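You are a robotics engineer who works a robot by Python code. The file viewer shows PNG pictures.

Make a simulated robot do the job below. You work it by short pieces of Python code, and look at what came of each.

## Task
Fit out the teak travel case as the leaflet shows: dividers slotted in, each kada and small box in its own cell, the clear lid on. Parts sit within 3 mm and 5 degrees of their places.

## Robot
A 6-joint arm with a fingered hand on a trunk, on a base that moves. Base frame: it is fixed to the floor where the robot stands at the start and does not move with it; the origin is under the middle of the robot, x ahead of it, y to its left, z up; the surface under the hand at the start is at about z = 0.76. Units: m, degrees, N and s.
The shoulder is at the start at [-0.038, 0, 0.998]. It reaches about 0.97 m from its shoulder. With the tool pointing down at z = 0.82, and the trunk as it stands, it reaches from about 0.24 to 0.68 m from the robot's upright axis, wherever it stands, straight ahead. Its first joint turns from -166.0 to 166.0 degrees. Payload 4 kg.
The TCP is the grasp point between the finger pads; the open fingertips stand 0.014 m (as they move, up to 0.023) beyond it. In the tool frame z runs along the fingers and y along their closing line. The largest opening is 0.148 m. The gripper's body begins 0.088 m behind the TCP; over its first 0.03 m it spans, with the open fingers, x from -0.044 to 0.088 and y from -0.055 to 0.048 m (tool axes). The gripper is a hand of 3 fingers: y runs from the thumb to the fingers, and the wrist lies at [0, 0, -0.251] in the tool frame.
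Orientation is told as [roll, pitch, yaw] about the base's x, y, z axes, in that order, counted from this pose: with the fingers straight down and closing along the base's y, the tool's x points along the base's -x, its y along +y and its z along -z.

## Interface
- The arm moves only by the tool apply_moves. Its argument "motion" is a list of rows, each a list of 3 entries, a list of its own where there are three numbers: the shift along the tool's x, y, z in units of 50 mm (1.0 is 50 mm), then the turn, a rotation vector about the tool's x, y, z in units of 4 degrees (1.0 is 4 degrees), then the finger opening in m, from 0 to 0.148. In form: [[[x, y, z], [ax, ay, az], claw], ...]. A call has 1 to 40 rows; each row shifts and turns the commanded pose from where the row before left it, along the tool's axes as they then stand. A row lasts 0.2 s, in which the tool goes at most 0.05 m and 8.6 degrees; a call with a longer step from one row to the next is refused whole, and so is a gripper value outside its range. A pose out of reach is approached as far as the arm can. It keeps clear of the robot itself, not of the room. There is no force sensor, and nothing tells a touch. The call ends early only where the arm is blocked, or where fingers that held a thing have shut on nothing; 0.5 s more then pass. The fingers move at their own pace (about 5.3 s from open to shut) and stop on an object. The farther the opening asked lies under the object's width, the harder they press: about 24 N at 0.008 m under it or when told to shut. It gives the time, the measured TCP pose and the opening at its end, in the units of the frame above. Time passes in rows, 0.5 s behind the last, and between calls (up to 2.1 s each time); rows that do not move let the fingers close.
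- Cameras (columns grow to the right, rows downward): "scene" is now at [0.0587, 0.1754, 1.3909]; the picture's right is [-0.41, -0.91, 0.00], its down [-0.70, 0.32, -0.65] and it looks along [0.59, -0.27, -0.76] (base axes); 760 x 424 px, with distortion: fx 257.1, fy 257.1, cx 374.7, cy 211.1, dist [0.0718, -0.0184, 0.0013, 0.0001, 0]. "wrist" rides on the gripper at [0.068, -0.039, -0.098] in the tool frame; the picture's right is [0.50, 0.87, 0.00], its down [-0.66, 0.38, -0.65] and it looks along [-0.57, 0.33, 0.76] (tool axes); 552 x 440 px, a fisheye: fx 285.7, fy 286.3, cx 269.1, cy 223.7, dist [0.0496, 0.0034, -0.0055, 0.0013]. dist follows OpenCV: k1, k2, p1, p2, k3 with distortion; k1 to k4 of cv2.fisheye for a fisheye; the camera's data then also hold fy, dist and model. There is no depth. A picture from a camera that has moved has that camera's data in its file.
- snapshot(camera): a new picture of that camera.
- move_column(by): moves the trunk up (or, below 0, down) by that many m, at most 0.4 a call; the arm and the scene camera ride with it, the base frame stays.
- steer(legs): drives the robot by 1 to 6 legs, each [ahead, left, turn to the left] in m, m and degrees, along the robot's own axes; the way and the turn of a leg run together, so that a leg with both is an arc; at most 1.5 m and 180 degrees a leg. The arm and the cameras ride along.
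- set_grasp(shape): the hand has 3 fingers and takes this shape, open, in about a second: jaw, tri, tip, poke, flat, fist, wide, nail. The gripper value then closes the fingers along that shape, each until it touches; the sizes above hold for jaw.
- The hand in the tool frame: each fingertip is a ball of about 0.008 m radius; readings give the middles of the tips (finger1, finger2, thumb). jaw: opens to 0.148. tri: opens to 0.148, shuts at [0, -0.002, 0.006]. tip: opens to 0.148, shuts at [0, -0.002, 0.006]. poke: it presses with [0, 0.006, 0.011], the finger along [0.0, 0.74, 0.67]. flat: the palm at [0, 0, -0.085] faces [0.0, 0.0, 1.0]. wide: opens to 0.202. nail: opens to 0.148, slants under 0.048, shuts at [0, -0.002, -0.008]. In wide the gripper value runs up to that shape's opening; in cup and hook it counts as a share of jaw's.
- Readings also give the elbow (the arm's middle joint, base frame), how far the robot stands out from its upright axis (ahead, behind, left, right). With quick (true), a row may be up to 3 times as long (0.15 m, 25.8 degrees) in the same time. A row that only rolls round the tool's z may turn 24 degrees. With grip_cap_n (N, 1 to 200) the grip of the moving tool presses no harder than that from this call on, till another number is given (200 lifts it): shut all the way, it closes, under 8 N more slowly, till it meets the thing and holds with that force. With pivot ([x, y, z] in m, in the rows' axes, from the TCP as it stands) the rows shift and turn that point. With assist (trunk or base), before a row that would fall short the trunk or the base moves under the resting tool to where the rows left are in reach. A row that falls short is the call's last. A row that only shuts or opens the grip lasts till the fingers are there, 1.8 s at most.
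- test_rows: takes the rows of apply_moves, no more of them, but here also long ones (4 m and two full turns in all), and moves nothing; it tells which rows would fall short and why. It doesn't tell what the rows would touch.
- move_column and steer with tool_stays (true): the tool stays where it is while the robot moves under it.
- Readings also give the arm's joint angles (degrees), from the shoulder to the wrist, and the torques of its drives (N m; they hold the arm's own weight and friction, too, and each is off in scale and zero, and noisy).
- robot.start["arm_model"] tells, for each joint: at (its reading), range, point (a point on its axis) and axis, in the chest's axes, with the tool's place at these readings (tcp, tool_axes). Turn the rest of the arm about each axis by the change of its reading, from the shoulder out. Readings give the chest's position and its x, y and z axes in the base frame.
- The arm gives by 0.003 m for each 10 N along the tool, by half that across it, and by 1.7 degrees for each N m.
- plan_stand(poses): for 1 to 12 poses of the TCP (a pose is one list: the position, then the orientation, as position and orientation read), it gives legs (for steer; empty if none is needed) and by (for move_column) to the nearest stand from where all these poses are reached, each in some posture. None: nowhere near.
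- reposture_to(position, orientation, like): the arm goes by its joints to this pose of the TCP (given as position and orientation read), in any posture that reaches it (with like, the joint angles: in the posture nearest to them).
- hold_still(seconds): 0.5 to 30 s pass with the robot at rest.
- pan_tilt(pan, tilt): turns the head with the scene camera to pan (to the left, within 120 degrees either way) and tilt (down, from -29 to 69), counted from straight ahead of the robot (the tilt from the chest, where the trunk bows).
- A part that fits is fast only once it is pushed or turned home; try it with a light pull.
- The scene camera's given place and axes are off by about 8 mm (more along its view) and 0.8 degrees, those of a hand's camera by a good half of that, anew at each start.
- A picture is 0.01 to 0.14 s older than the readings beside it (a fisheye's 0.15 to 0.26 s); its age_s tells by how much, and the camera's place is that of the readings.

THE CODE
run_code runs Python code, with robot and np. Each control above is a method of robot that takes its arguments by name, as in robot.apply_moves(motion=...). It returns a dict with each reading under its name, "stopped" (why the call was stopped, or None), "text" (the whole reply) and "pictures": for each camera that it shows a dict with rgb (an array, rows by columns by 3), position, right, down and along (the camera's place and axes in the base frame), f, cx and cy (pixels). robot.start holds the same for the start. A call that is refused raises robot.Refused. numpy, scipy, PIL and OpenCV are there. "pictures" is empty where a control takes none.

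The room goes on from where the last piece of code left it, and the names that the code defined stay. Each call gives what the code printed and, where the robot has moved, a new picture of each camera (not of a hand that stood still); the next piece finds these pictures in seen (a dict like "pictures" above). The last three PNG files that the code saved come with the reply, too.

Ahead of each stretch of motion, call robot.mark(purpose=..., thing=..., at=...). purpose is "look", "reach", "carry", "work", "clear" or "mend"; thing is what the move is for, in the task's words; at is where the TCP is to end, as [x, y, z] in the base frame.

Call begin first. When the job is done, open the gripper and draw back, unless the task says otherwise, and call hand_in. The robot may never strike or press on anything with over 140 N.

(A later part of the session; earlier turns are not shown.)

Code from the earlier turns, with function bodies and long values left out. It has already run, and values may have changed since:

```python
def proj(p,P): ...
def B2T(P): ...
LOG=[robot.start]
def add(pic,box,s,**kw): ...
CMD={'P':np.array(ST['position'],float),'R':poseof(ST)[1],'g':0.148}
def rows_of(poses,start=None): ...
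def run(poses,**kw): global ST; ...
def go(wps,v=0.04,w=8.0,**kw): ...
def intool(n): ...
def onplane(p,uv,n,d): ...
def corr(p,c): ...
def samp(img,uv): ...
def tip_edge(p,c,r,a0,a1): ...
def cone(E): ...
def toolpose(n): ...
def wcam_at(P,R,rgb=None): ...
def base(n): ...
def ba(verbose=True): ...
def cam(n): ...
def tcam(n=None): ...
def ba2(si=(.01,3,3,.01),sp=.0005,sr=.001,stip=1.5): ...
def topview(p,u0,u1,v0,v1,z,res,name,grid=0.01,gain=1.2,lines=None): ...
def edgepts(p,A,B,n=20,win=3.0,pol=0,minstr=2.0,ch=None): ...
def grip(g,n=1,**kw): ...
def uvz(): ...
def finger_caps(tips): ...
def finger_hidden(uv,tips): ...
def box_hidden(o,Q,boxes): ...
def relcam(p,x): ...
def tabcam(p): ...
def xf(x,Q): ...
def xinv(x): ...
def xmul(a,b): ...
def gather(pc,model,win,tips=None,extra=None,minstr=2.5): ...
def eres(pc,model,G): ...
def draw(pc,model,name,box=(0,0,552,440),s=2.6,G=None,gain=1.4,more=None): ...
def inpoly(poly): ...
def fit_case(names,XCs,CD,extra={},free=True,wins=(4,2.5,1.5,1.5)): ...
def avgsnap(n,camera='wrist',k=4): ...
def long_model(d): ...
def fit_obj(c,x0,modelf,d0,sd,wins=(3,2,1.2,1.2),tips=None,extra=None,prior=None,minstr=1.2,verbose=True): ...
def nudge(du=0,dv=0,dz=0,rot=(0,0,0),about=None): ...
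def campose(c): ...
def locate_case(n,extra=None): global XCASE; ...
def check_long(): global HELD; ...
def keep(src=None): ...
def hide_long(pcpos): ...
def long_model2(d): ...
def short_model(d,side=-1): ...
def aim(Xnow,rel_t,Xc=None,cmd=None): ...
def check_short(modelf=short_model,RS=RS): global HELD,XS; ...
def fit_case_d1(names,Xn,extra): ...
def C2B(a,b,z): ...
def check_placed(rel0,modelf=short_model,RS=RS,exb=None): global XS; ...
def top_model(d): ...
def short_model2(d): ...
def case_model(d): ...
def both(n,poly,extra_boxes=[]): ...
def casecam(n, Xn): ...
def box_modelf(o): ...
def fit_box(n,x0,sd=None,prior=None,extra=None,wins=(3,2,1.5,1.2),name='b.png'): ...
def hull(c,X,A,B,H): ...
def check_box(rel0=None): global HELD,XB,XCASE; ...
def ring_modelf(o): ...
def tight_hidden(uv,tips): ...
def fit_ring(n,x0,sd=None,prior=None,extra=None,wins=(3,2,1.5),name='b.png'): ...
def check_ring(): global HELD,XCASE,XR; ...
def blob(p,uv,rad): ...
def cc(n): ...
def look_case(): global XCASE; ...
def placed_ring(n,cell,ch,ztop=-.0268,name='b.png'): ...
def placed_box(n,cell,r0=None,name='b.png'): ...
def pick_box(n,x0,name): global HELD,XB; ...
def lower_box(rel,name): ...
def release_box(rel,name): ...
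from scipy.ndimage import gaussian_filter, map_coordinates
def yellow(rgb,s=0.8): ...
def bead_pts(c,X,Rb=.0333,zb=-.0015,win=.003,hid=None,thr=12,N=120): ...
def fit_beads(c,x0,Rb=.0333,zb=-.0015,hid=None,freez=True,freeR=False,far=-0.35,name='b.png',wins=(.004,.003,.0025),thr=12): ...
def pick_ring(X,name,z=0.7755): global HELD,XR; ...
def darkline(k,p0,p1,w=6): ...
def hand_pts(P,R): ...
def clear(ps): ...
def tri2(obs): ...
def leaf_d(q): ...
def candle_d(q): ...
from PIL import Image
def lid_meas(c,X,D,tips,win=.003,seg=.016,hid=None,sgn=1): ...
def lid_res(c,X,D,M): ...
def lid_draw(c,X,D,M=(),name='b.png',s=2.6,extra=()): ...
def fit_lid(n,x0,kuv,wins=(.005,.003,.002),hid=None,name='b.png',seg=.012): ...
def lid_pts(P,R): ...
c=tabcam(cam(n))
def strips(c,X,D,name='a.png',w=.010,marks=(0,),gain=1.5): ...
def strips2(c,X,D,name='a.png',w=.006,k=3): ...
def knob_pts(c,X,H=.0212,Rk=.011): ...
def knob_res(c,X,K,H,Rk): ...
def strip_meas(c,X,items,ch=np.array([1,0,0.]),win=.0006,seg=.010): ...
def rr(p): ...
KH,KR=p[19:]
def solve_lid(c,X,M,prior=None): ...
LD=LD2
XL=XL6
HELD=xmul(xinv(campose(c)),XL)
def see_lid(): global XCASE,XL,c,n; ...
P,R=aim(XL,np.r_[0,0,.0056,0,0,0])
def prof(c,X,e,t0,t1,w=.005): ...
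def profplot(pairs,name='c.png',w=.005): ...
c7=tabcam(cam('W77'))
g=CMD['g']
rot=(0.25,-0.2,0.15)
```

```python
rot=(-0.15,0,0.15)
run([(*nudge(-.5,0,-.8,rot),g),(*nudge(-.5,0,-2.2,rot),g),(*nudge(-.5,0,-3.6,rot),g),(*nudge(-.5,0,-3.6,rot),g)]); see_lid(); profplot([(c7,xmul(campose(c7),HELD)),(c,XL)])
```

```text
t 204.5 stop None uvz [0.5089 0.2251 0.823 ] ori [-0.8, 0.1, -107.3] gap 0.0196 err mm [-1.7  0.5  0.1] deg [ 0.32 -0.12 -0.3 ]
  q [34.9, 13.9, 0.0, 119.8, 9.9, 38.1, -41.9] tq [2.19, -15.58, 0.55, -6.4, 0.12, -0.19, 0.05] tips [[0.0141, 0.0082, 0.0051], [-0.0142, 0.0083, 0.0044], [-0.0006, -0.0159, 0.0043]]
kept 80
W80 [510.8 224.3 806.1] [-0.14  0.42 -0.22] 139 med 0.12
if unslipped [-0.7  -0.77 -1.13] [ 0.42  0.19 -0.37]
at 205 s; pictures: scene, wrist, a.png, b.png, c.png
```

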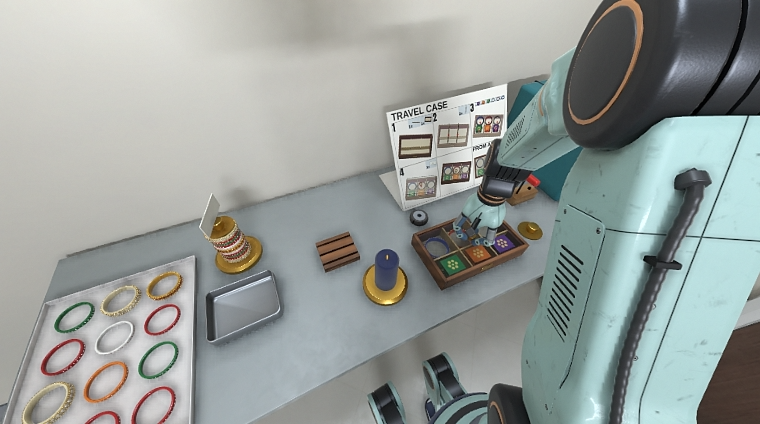

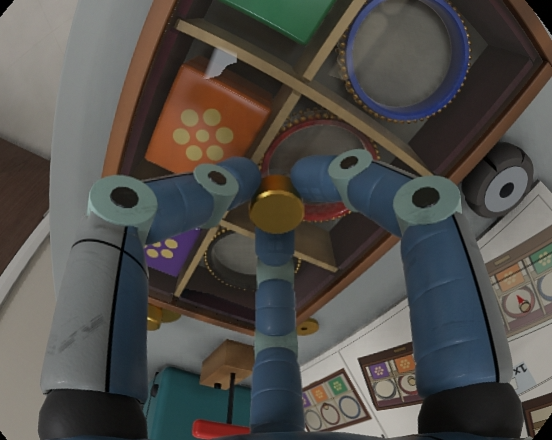

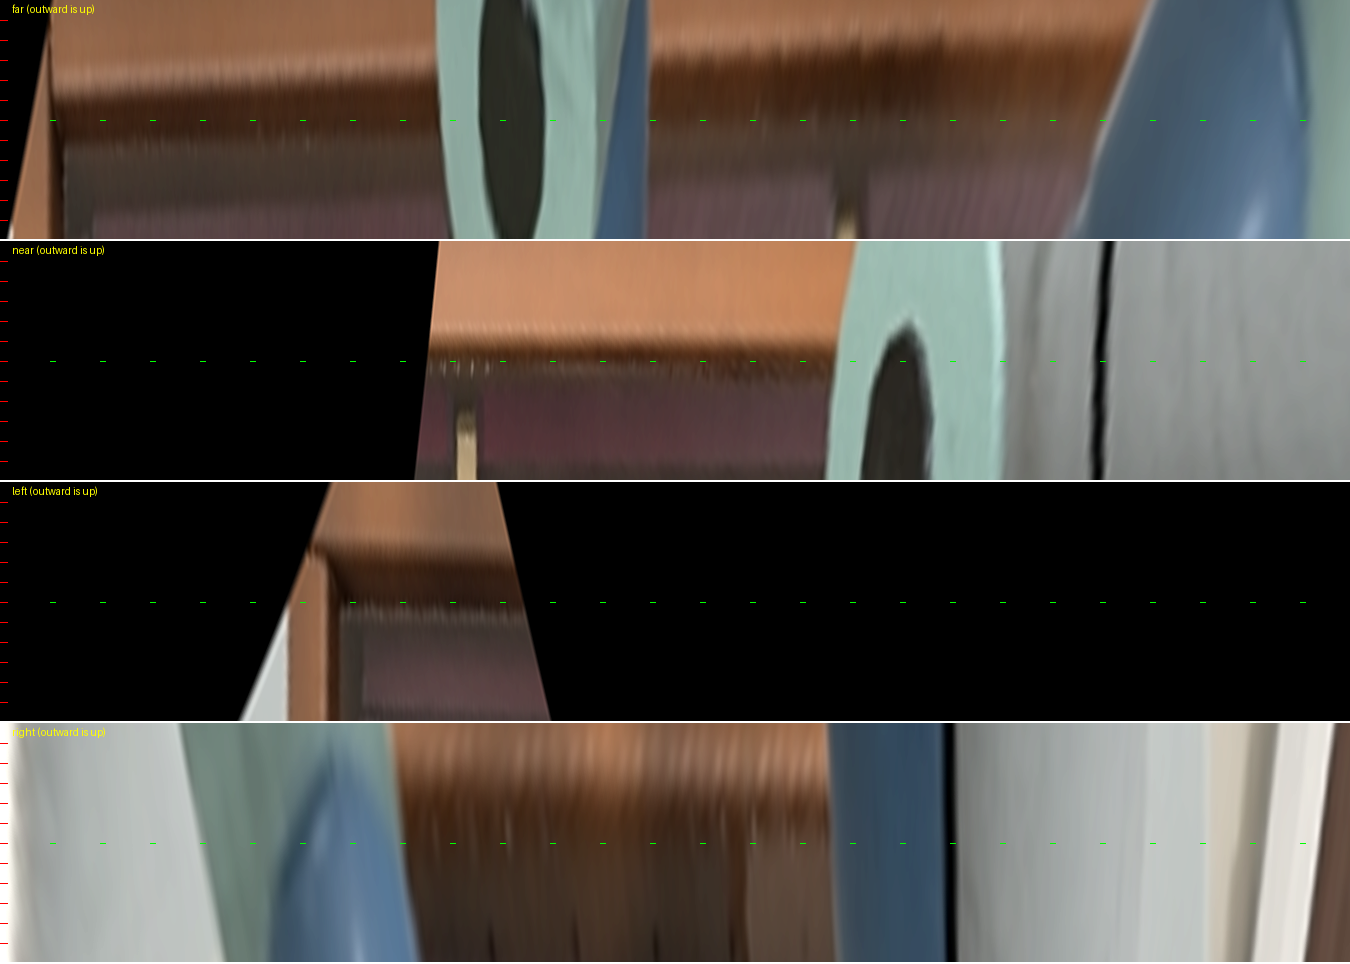

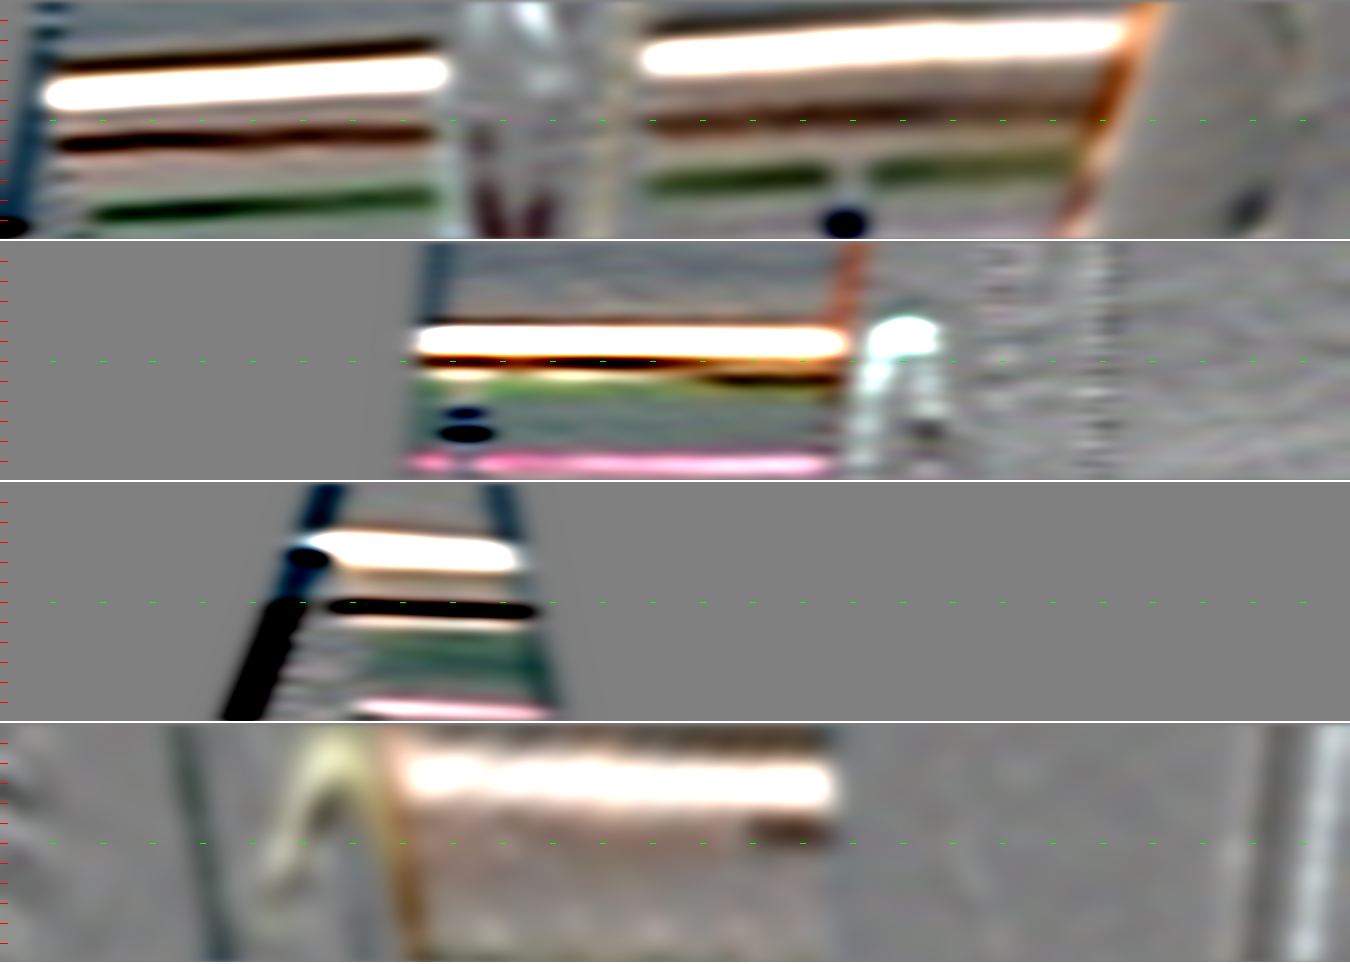

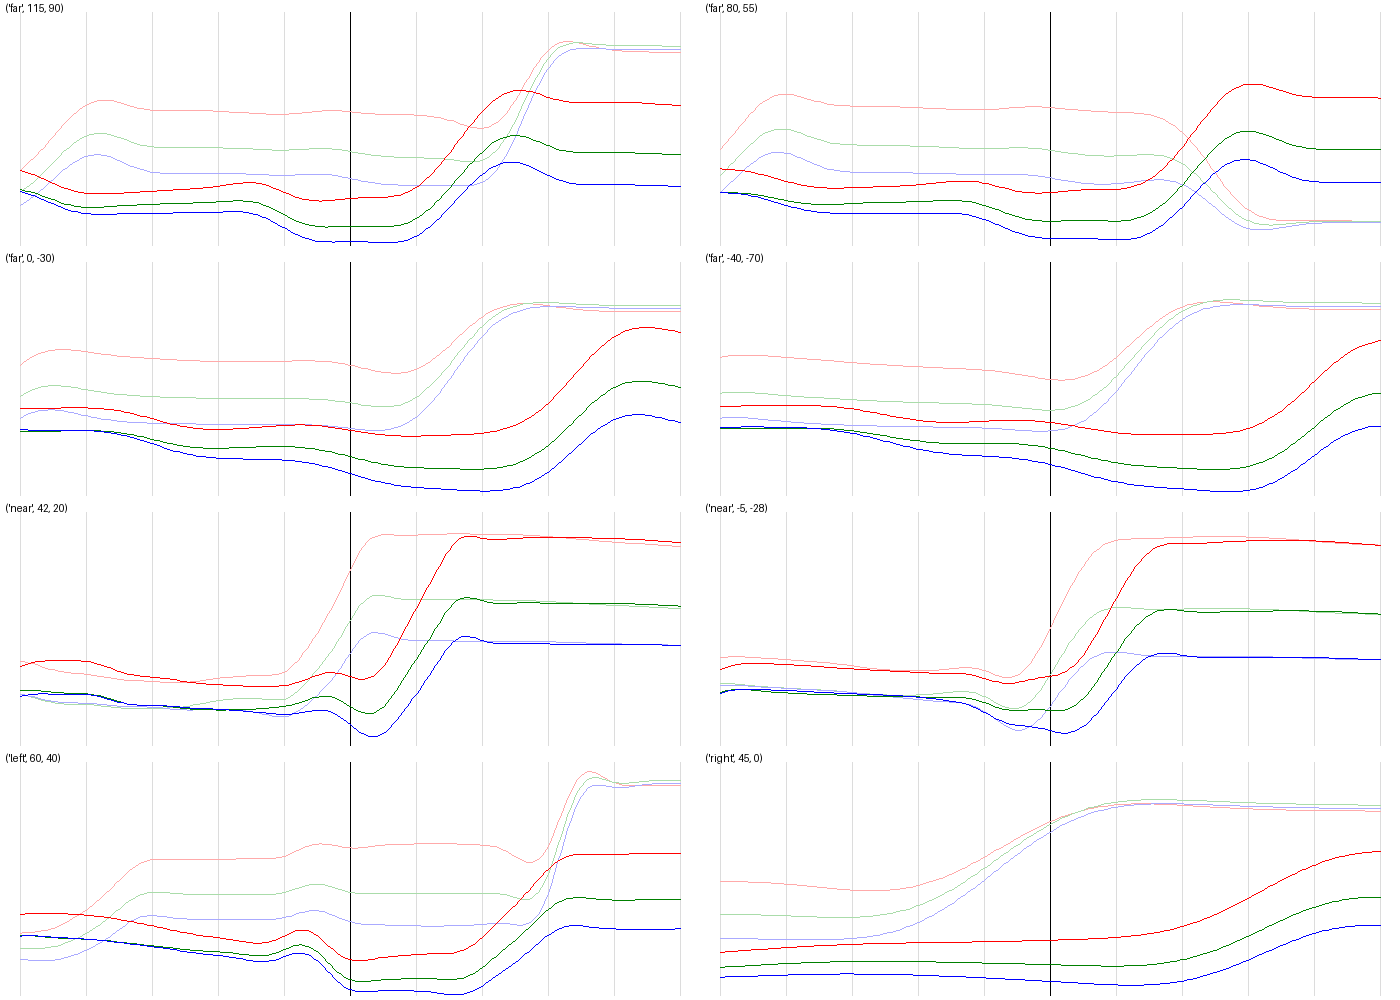

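```python
robot.mark(purpose='work',thing='clear lid',at=nudge(.2,.2,-2.5)[0].tolist())
run([(*nudge(.2,.2,-1.7),g),(*nudge(.2,.2,-3.4),g),(*nudge(.2,.2,-5.2),g),(*nudge(.2,.2,-7),g),(*nudge(.2,.2,-7),g)]); see_lid(); profplot([(c7,xmul(campose(c7),HELD)),(c,XL)])
print(knob_res(c,XL,knob_pts(c,XL,KH,KR),KH,KR).round(2))
for l in LOG[:40]: print(l['time_s'],B2T(np.array(l['position'])).round(4),l['joint torques'],l['finger_gap'])
```

```text
t 205.7 stop None uvz [0.51   0.2245 0.8213] ori [-0.5, -0.1, -106.9] gap 0.0203 err mm [-0.8 -0.3  5.4] deg [ 0.04 -0.35  0.1 ]
  q [34.8, 14.1, 0.0, 119.9, 10.0, 37.6, -42.3] tq [1.58, -10.4, 0.81, -3.91, 0.26, -0.63, -0.05] tips [[0.0141, 0.0082, 0.0051], [-0.0142, 0.0083, 0.0044], [-0.0006, -0.0159, 0.0043]]
kept 81
W81 [511.  223.7 807. ] [-0.1   0.3  -0.29] 134 med 0.1
if unslipped [ 0.19 -0.24 -3.77] [0.27 0.04 0.09]
[0.5 0.7 0.7 0.7 0.4 0.5 0.7 0.9 0.9 0.9 0.9 0.9 0.8 0.9 0.7 0.7 0.7 0.5 0.6 0.4 0.8 0.4 0.4 0.3]
0.0 [0.4577 0.0168 1.0327] [0.98, -15.41, 0.36, -8.21, 0.13, -0.17, -0.01] 0.1478
5.7 [0.6021 0.36   0.9619] [0.3, -15.53, 0.36, -7.53, 0.23, -0.2, -0.01] 0.0841
8.1 [0.6823 0.5592 0.8444] [-1.1, -23.68, 0.66, -7.68, 0.17, -0.21, -0.02] 0.0252
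10.0 [0.6806 0.5607 0.7938] [-1.01, -21.98, 0.79, -6.77, 0.02, -0.37, 0.03] 0.0202
11.6 [0.6813 0.5595 0.7934] [-1.03, -22.43, 0.68, -7.67, 0.12, -0.24, 0.01] 0.0056
16.0 [0.5022 0.2259 0.8436] [0.63, -12.88, 0.6, -5.94, 0.1, -0.12, 0.08] 0.0057
16.9 [0.4993 0.2249 0.8358] [0.93, -13.06, 0.71, -5.88, 0.2, -0.16, -0.01] 0.0057
18.6 [0.5001 0.2268 0.8203] [0.78, -13.2, 0.53, -5.24, 0.17, -0.15, 0.01] 0.0057
20.3 [0.4992 0.2262 0.793 ] [1.34, -12.46, 0.65, -4.68, 0.26, -0.23, 0.01] 0.0057
21.2 [0.4993 0.2275 0.7933] [0.05, -10.76, 0.39, -2.73, 0.36, -0.03, 0.03] 0.006
22.1 [0.5004 0.2274 0.7954] [0.78, -14.2, 0.56, -5.37, 0.14, -0.08, 0.04] 0.0059
23.3 [0.4995 0.2244 0.7935] [1.0, -14.63, 0.51, -5.0, 0.15, -0.17, 0.04] 0.0223
27.0 [0.6483 0.5866 0.8234] [-1.63, -21.98, 0.75, -7.51, 0.22, -0.25, 0.0] 0.0214
29.7 [0.6508 0.5841 0.794 ] [-1.59, -22.81, 0.46, -7.75, 0.16, -0.26, -0.01] 0.0036
34.0 [0.5361 0.2606 0.8437] [0.55, -14.54, 0.36, -6.38, 0.09, -0.14, 0.04] 0.0036
35.2 [0.5332 0.2636 0.8357] [0.64, -14.35, 0.53, -6.46, 0.19, -0.24, 0.02] 0.0036
36.8 [0.5338 0.2638 0.822 ] [0.71, -14.32, 0.73, -5.82, 0.26, -0.18, 0.0] 0.004
38.9 [0.5338 0.2633 0.7972] [2.06, -4.14, 0.6, 0.39, -0.22, -0.42, -0.03] 0.0053
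40.7 [0.5338 0.2633 0.803 ] [0.66, -14.8, 0.65, -4.96, 0.0, -0.19, 0.04] 0.0051
43.6 [0.5046 0.2806 0.8377] [0.92, -12.86, 0.54, -5.83, 0.28, -0.11, -0.03] 0.0487
45.6 [0.5058 0.2809 0.8167] [0.54, -5.42, 0.68, -1.72, 0.39, -0.71, -0.04] 0.0504
49.5 [0.6182 0.5382 0.8258] [-1.0, -20.33, 0.42, -6.87, 0.26, -0.26, 0.02] 0.0155
52.2 [0.6183 0.5386 0.7934] [-1.32, -21.21, 0.69, -6.95, 0.11, -0.23, 0.02] 0.0037
56.5 [0.5294 0.185  0.8452] [0.55, -14.88, 0.62, -6.14, 0.05, -0.2, 0.05] 0.0037
57.6 [0.5314 0.1875 0.8338] [1.14, -14.81, 0.52, -6.34, 0.06, -0.1, 0.08] 0.0037
59.3 [0.5309 0.1874 0.8158] [1.49, -14.84, 0.47, -5.62, 0.15, -0.25, 0.01] 0.0037
60.9 [0.5309 0.1878 0.7928] [0.02, -12.6, 0.49, -4.3, 0.24, -0.4, 0.01] 0.0039
62.6 [0.53   0.1882 0.7941] [1.13, -16.16, 0.61, -5.22, 0.19, -0.23, -0.03] 0.0043
63.9 [0.5313 0.1877 0.7912] [1.26, -15.84, 0.55, -5.35, 0.1, 0.0, 0.03] 0.0105
67.7 [0.6402 0.3753 0.8303] [-0.21, -19.33, 0.45, -7.05, 0.23, -0.2, -0.05] 0.0738
70.8 [0.6439 0.3739 0.7895] [-0.01, -19.58, 0.63, -6.28, 0.1, -0.37, 0.03] 0.0541
71.9 [0.6452 0.3739 0.8007] [-0.19, -20.33, 0.75, -7.09, 0.19, -0.09, -0.03] 0.0546
74.9 [0.4535 0.308  0.8394] [0.4, -11.25, 0.77, -5.89, 0.22, -0.02, 0.01] 0.0536
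76.6 [0.4567 0.304  0.8137] [0.44, -11.57, 0.42, -4.99, 0.16, -0.17, 0.01] 0.0535
77.5 [0.4565 0.304  0.8138] [0.54, -11.66, 0.51, -5.45, 0.07, -0.26, -0.04] 0.0615
78.8 [0.4531 0.3061 0.8151] [0.48, -11.12, 0.59, -5.14, 0.21, -0.21, 0.02] 0.0655
80.0 [0.4512 0.3045 0.8176] [0.06, -11.49, 0.71, -5.28, 0.46, -0.36, -0.05] 0.0707
83.6 [0.4964 0.6652 0.8043] [-2.39, -20.16, 0.59, -6.23, 0.08, -0.23, 0.02] 0.0119
86.3 [0.4986 0.6666 0.7749] [-1.57, -19.98, 0.79, -6.19, 0.24, -0.25, -0.02] 0.027
87.6 [0.499  0.6666 0.788 ] [-1.62, -18.3, 0.54, -5.63, 0.33, 0.05, -0.04] 0.032
at 206 s; pictures: scene, wrist, a.png, b.png, c.png
```

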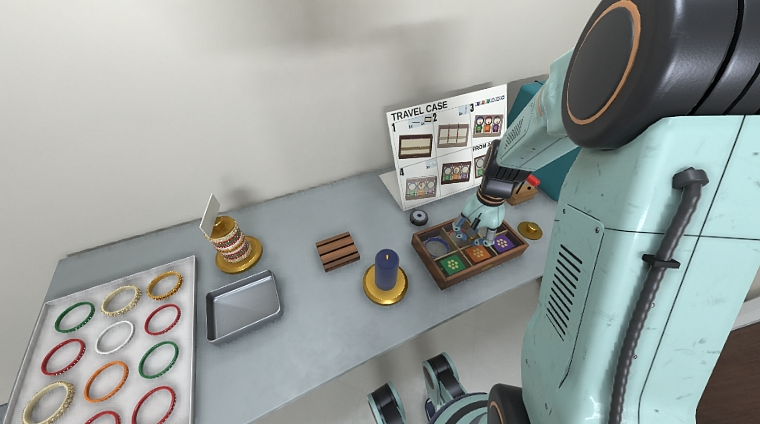

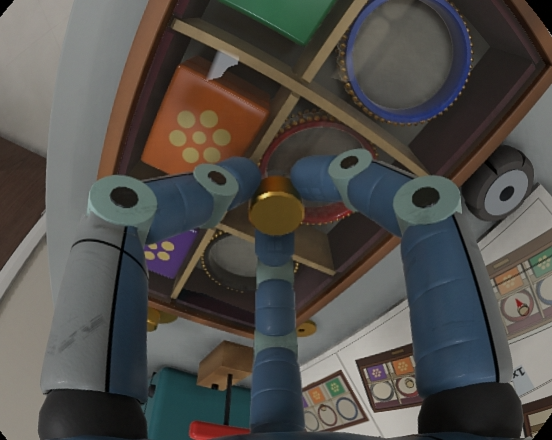

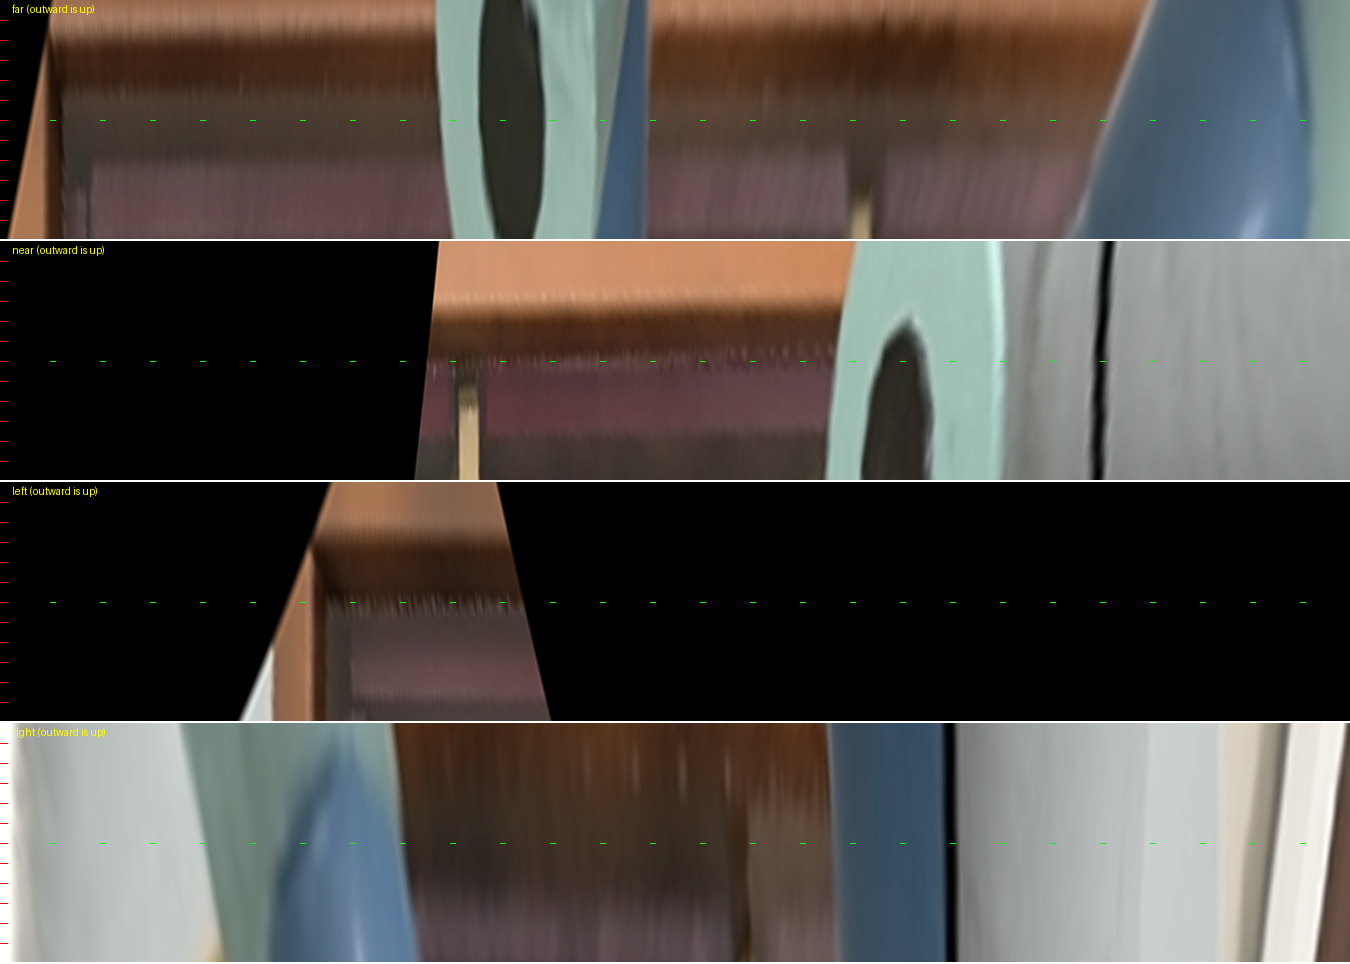

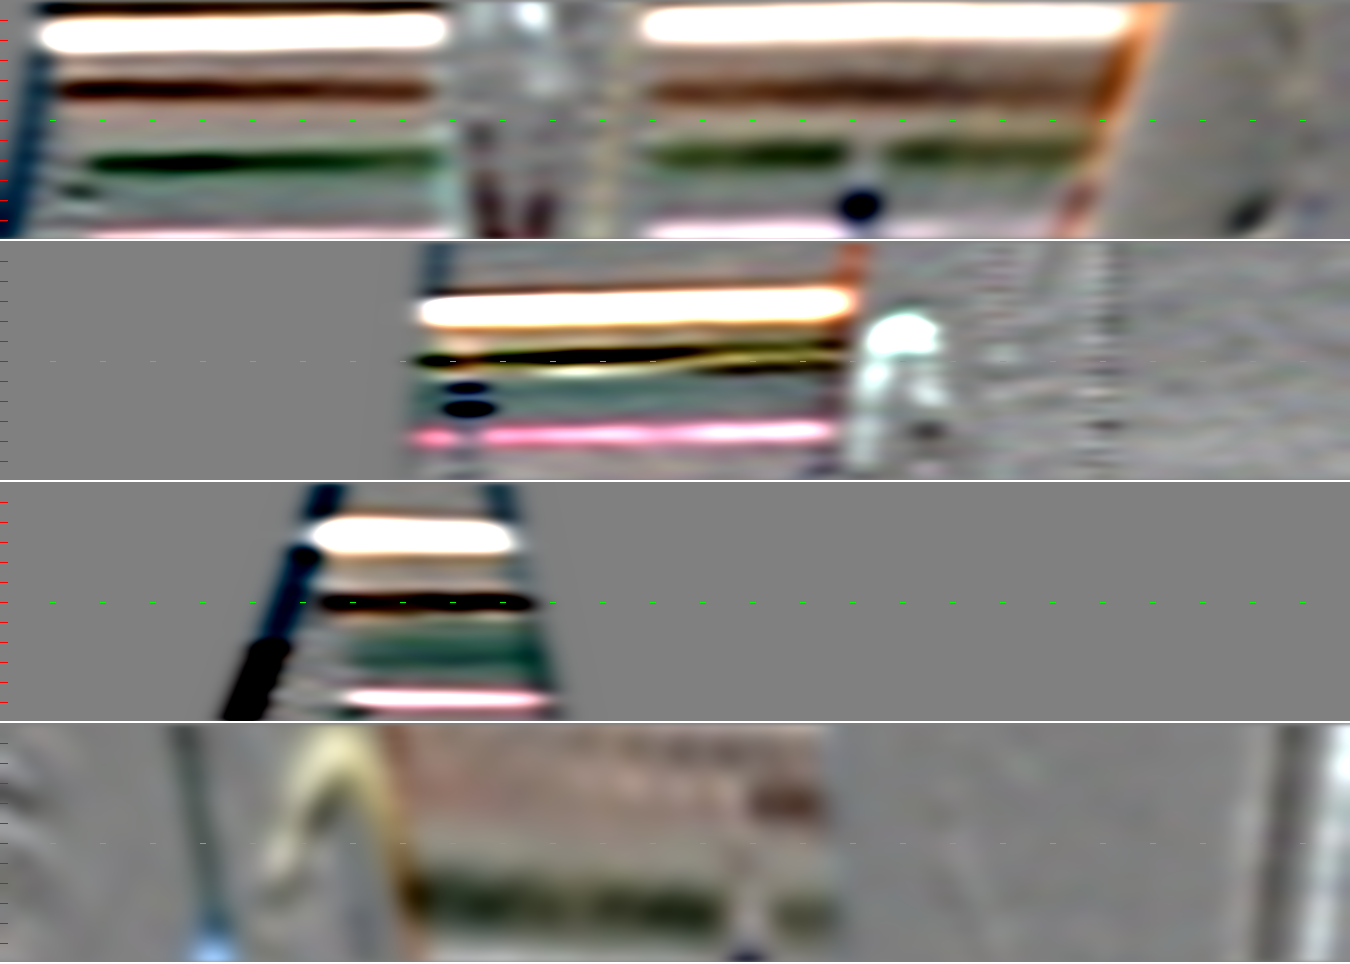

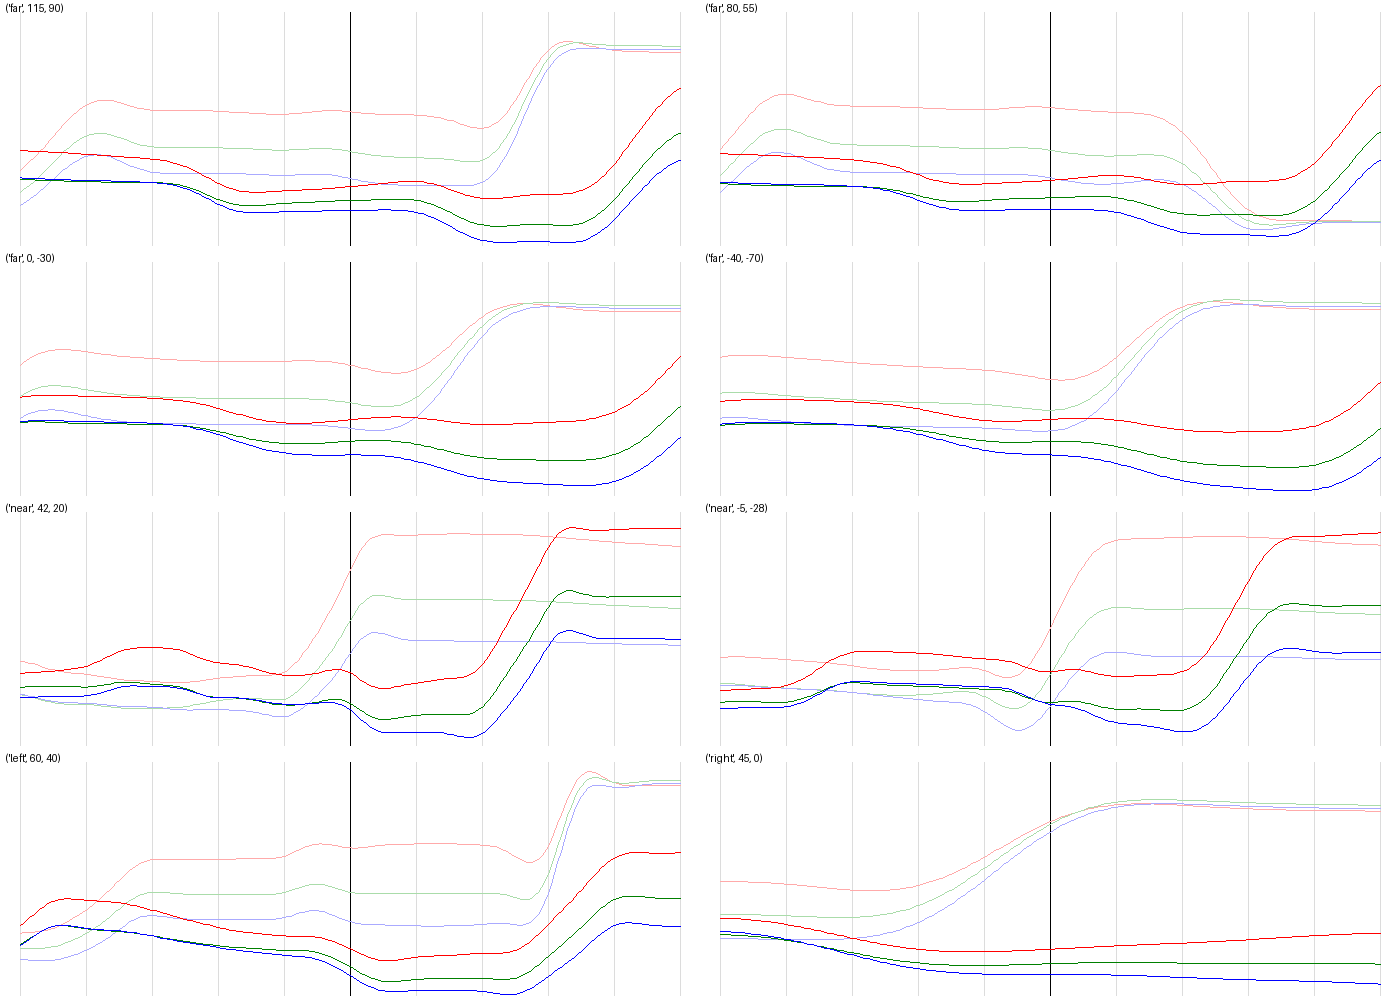

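```python
def refit(c,X,far,near,left,right=None):
    B=np.array([0,0.3,.7]); it=[('far',t,far[0]+(far[1]-far[0])*(100-t)/155,-1) for t in(112,102,92,82,72,62,-5,-15,-25,-35,-45,-55,-65)]+[('near',t,near,-1) for t in(36,26,16,6)]+[('left',t,left,-1) for t in(60,50,42)]
    if right is not None: it+=[('right',t,right,-1) for t in(-22,-23)]
    M=strip_meas(c,X,it,ch=B,win=.0009); return solve_lid(c,X,M,prior=np.r_[.003,.003,.003,.03,.03,.03])
X81,r81=refit(c,XL,(1.45,1.45),.1,0,2.0)
run([(*nudge(0,0,2.6),g),(*nudge(0,0,5),g),(*nudge(0,0,6.7),g),(*nudge(0,0,6.7),g)]); see_lid()
print(knob_res(c,XL,knob_pts(c,XL,KH,KR),KH,KR).round(2))
```

```text
lid in case [ 0.15 -0.38 -2.82] [ 0.08 -0.4  -0.17] sd [0.05 0.06 0.04] [0.03 0.05 0.03] res [ 0.02 -0.02 -0.01  0.    0.06 -0.02 -0.09  0.12 -0.02  0.14  0.1   0.07 -0.02  0.18  0.13  0.17  0.17 -0.17 -0.07 -0.17 -0.06 -0.1 ]
t 206.6 stop None uvz [0.5098 0.225  0.824 ] ori [-0.8, 0.2, -106.9] gap 0.02 err mm [-1.   0.1  1.4] deg [ 0.42 -0.15  0.1 ]
  q [34.8, 13.8, 0.0, 119.8, 9.9, 38.1, -42.3] tq [2.07, -15.69, 0.38, -6.89, 0.12, -0.1, -0.03] tips [[0.0141, 0.0082, 0.0051], [-0.0142, 0.0083, 0.0044], [-0.0006, -0.0159, 0.0043]]
kept 82
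W82 [510.8 224.6 808.4] [ 0.03  0.42 -0.23] 137 med 0.08
if unslipped [ 0.08  0.05 -2.72] [0.36 0.13 0.11]
[ 0.4  0.4  0.2  0.1 -0.1 -0.   0.1  0.2  0.2  0.1  0.2  0.1  0.1  0.2  0.1 -0.   0.1 -0.2 -0.   0.2  0.6  0.3  0.2  0.1]
at 207 s; pictures: scene, wrist, a.png, b.png
```

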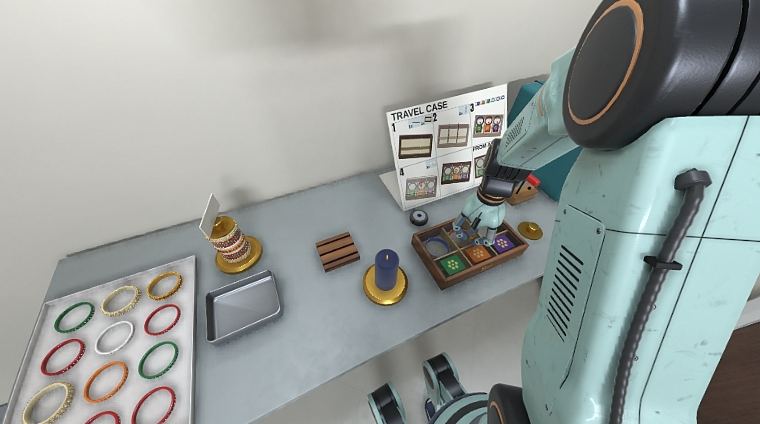

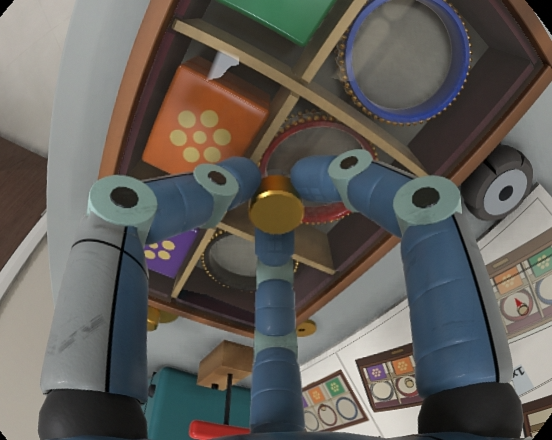

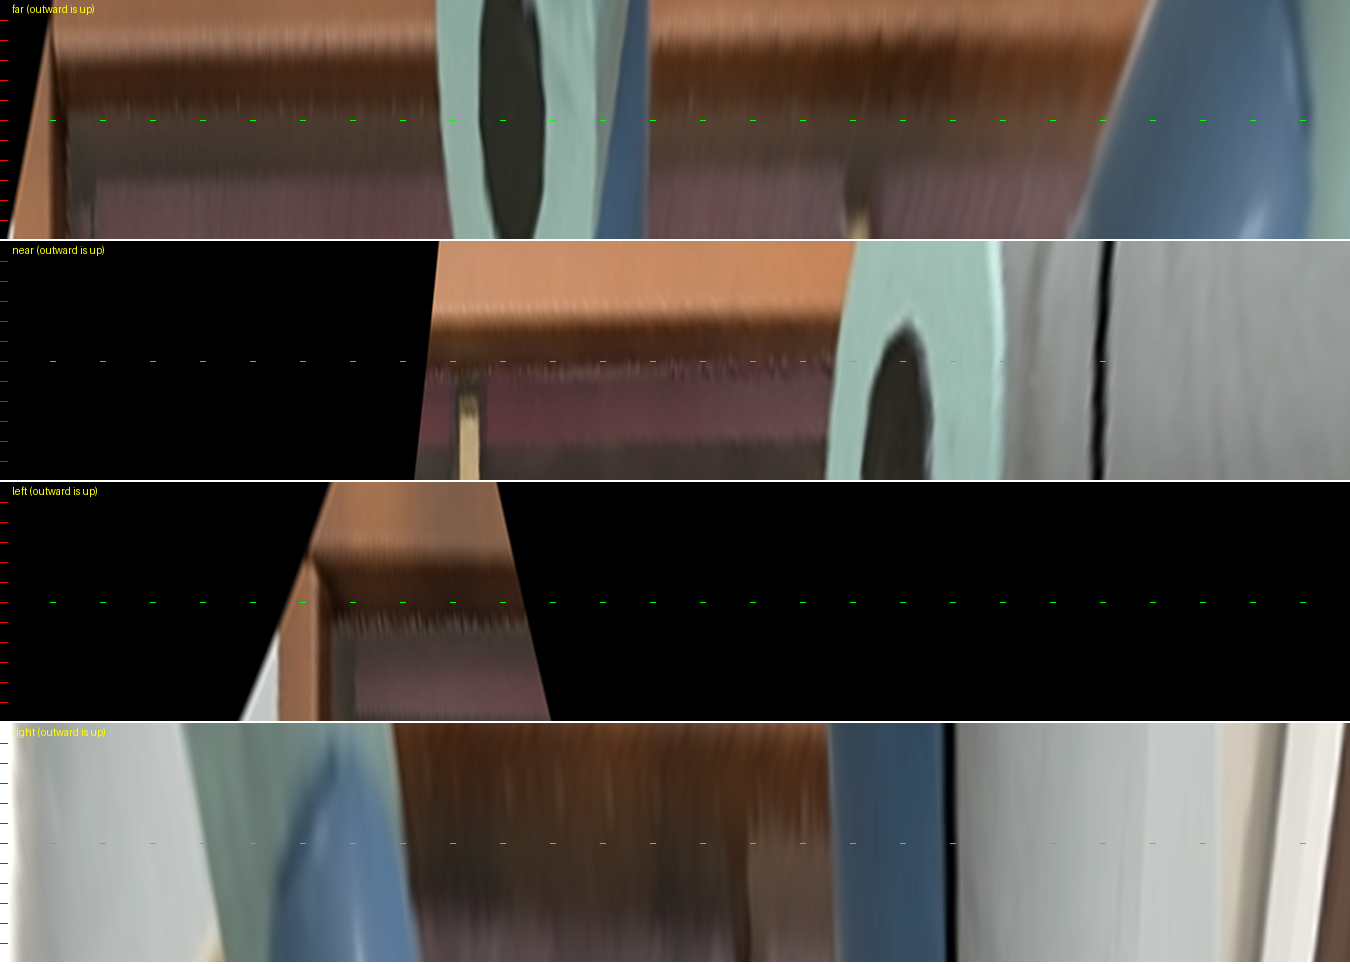

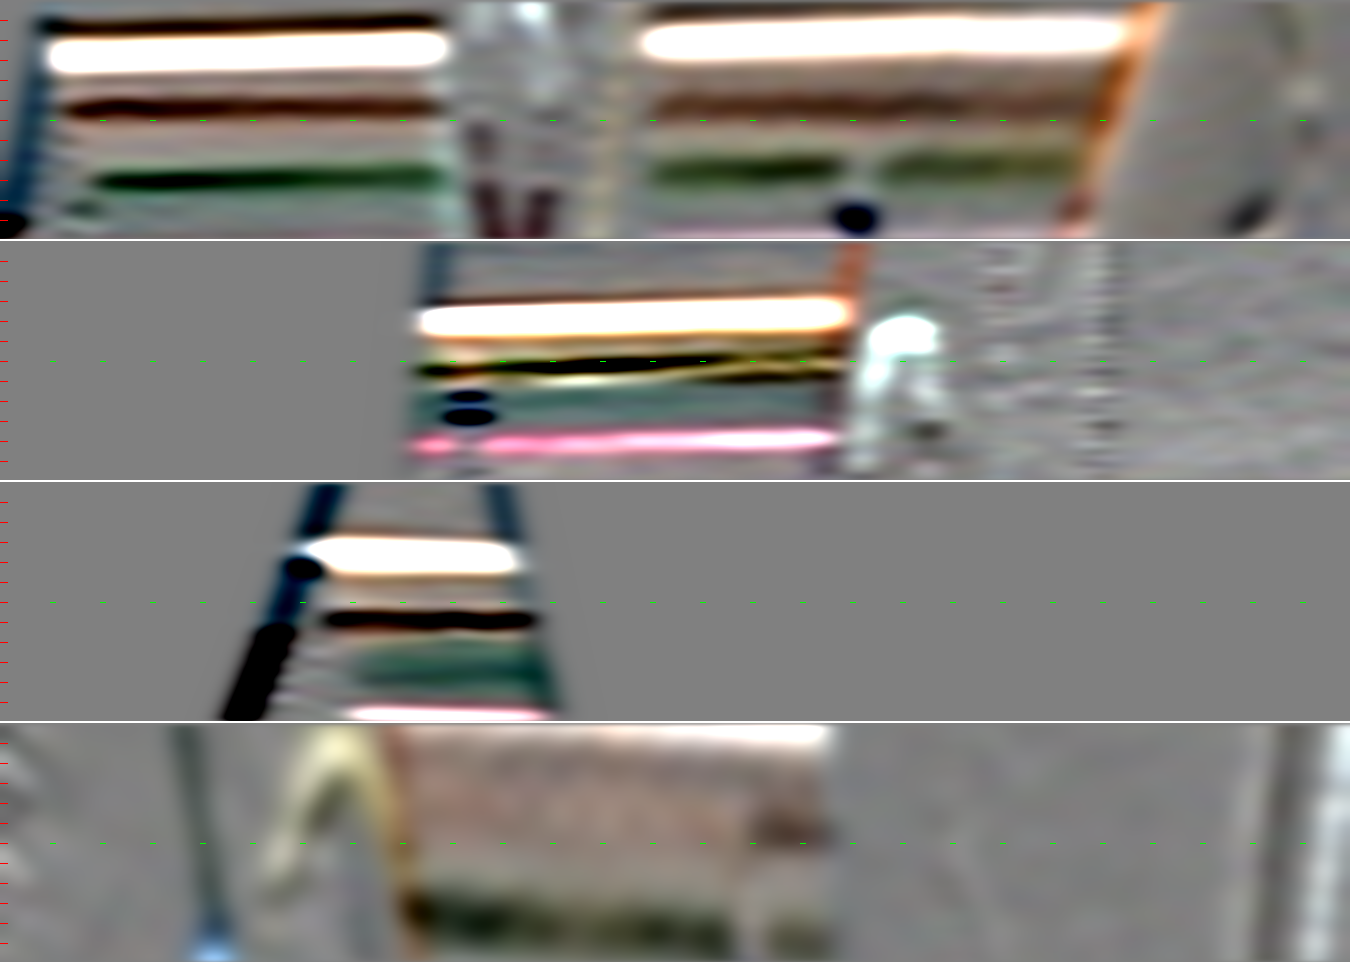

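```python
X82,r82=refit(c,XL,(.6,.7),-.3,-.9,.5); HELD=xmul(xinv(campose(c)),X82)
run([(*nudge(0,0,2.0),g),(*nudge(0,0,2.0),g)]); see_lid()
X83,r83=refit(c,XL,(0,0),0,0)
```

```text
lid in case [ 0.23 -0.29 -2.85] [ 0.09 -0.39 -0.15] sd [0.05 0.06 0.05] [0.03 0.05 0.03] res [ 0.04 -0.06 -0.    0.05  0.   -0.04  0.08  0.04  0.04  0.05  0.05  0.06  0.01  0.22  0.21  0.2   0.25 -0.1  -0.19 -0.19 -0.1  -0.08]
t 207.2 stop None uvz [0.5095 0.2253 0.8258] ori [-0.8, 0.2, -106.9] gap 0.02 err mm [-1.3  0.5  1.2] deg [ 0.42 -0.15  0.1 ]
  q [34.8, 13.6, 0.0, 119.7, 9.8, 38.4, -42.2] tq [1.97, -16.09, 0.45, -6.9, 0.11, -0.09, 0.06] tips [[0.0141, 0.0082, 0.0051], [-0.0142, 0.0083, 0.0044], [-0.0006, -0.0159, 0.0043]]
kept 83
W83 [511.2 224.1 808.1] [ 0.04  0.43 -0.21] 139 med 0.13
if unslipped [ 0.15 -0.24 -0.4 ] [ 0.06 -0.39 -0.16]
lid in case [ 0.05  0.03 -0.31] [-0.14 -0.03 -0.08] sd [0.05 0.08 0.08] [0.06 0.06 0.06] res [ 0.09  0.04 -0.   -0.05 -0.09 -0.09  0.    0.01  0.06  0.12  0.07 -0.02 -0.22 -0.01 -0.01 -0.    0.    0.07 -0.   -0.07]
at 207 s; pictures: scene, wrist, a.png, b.png
```

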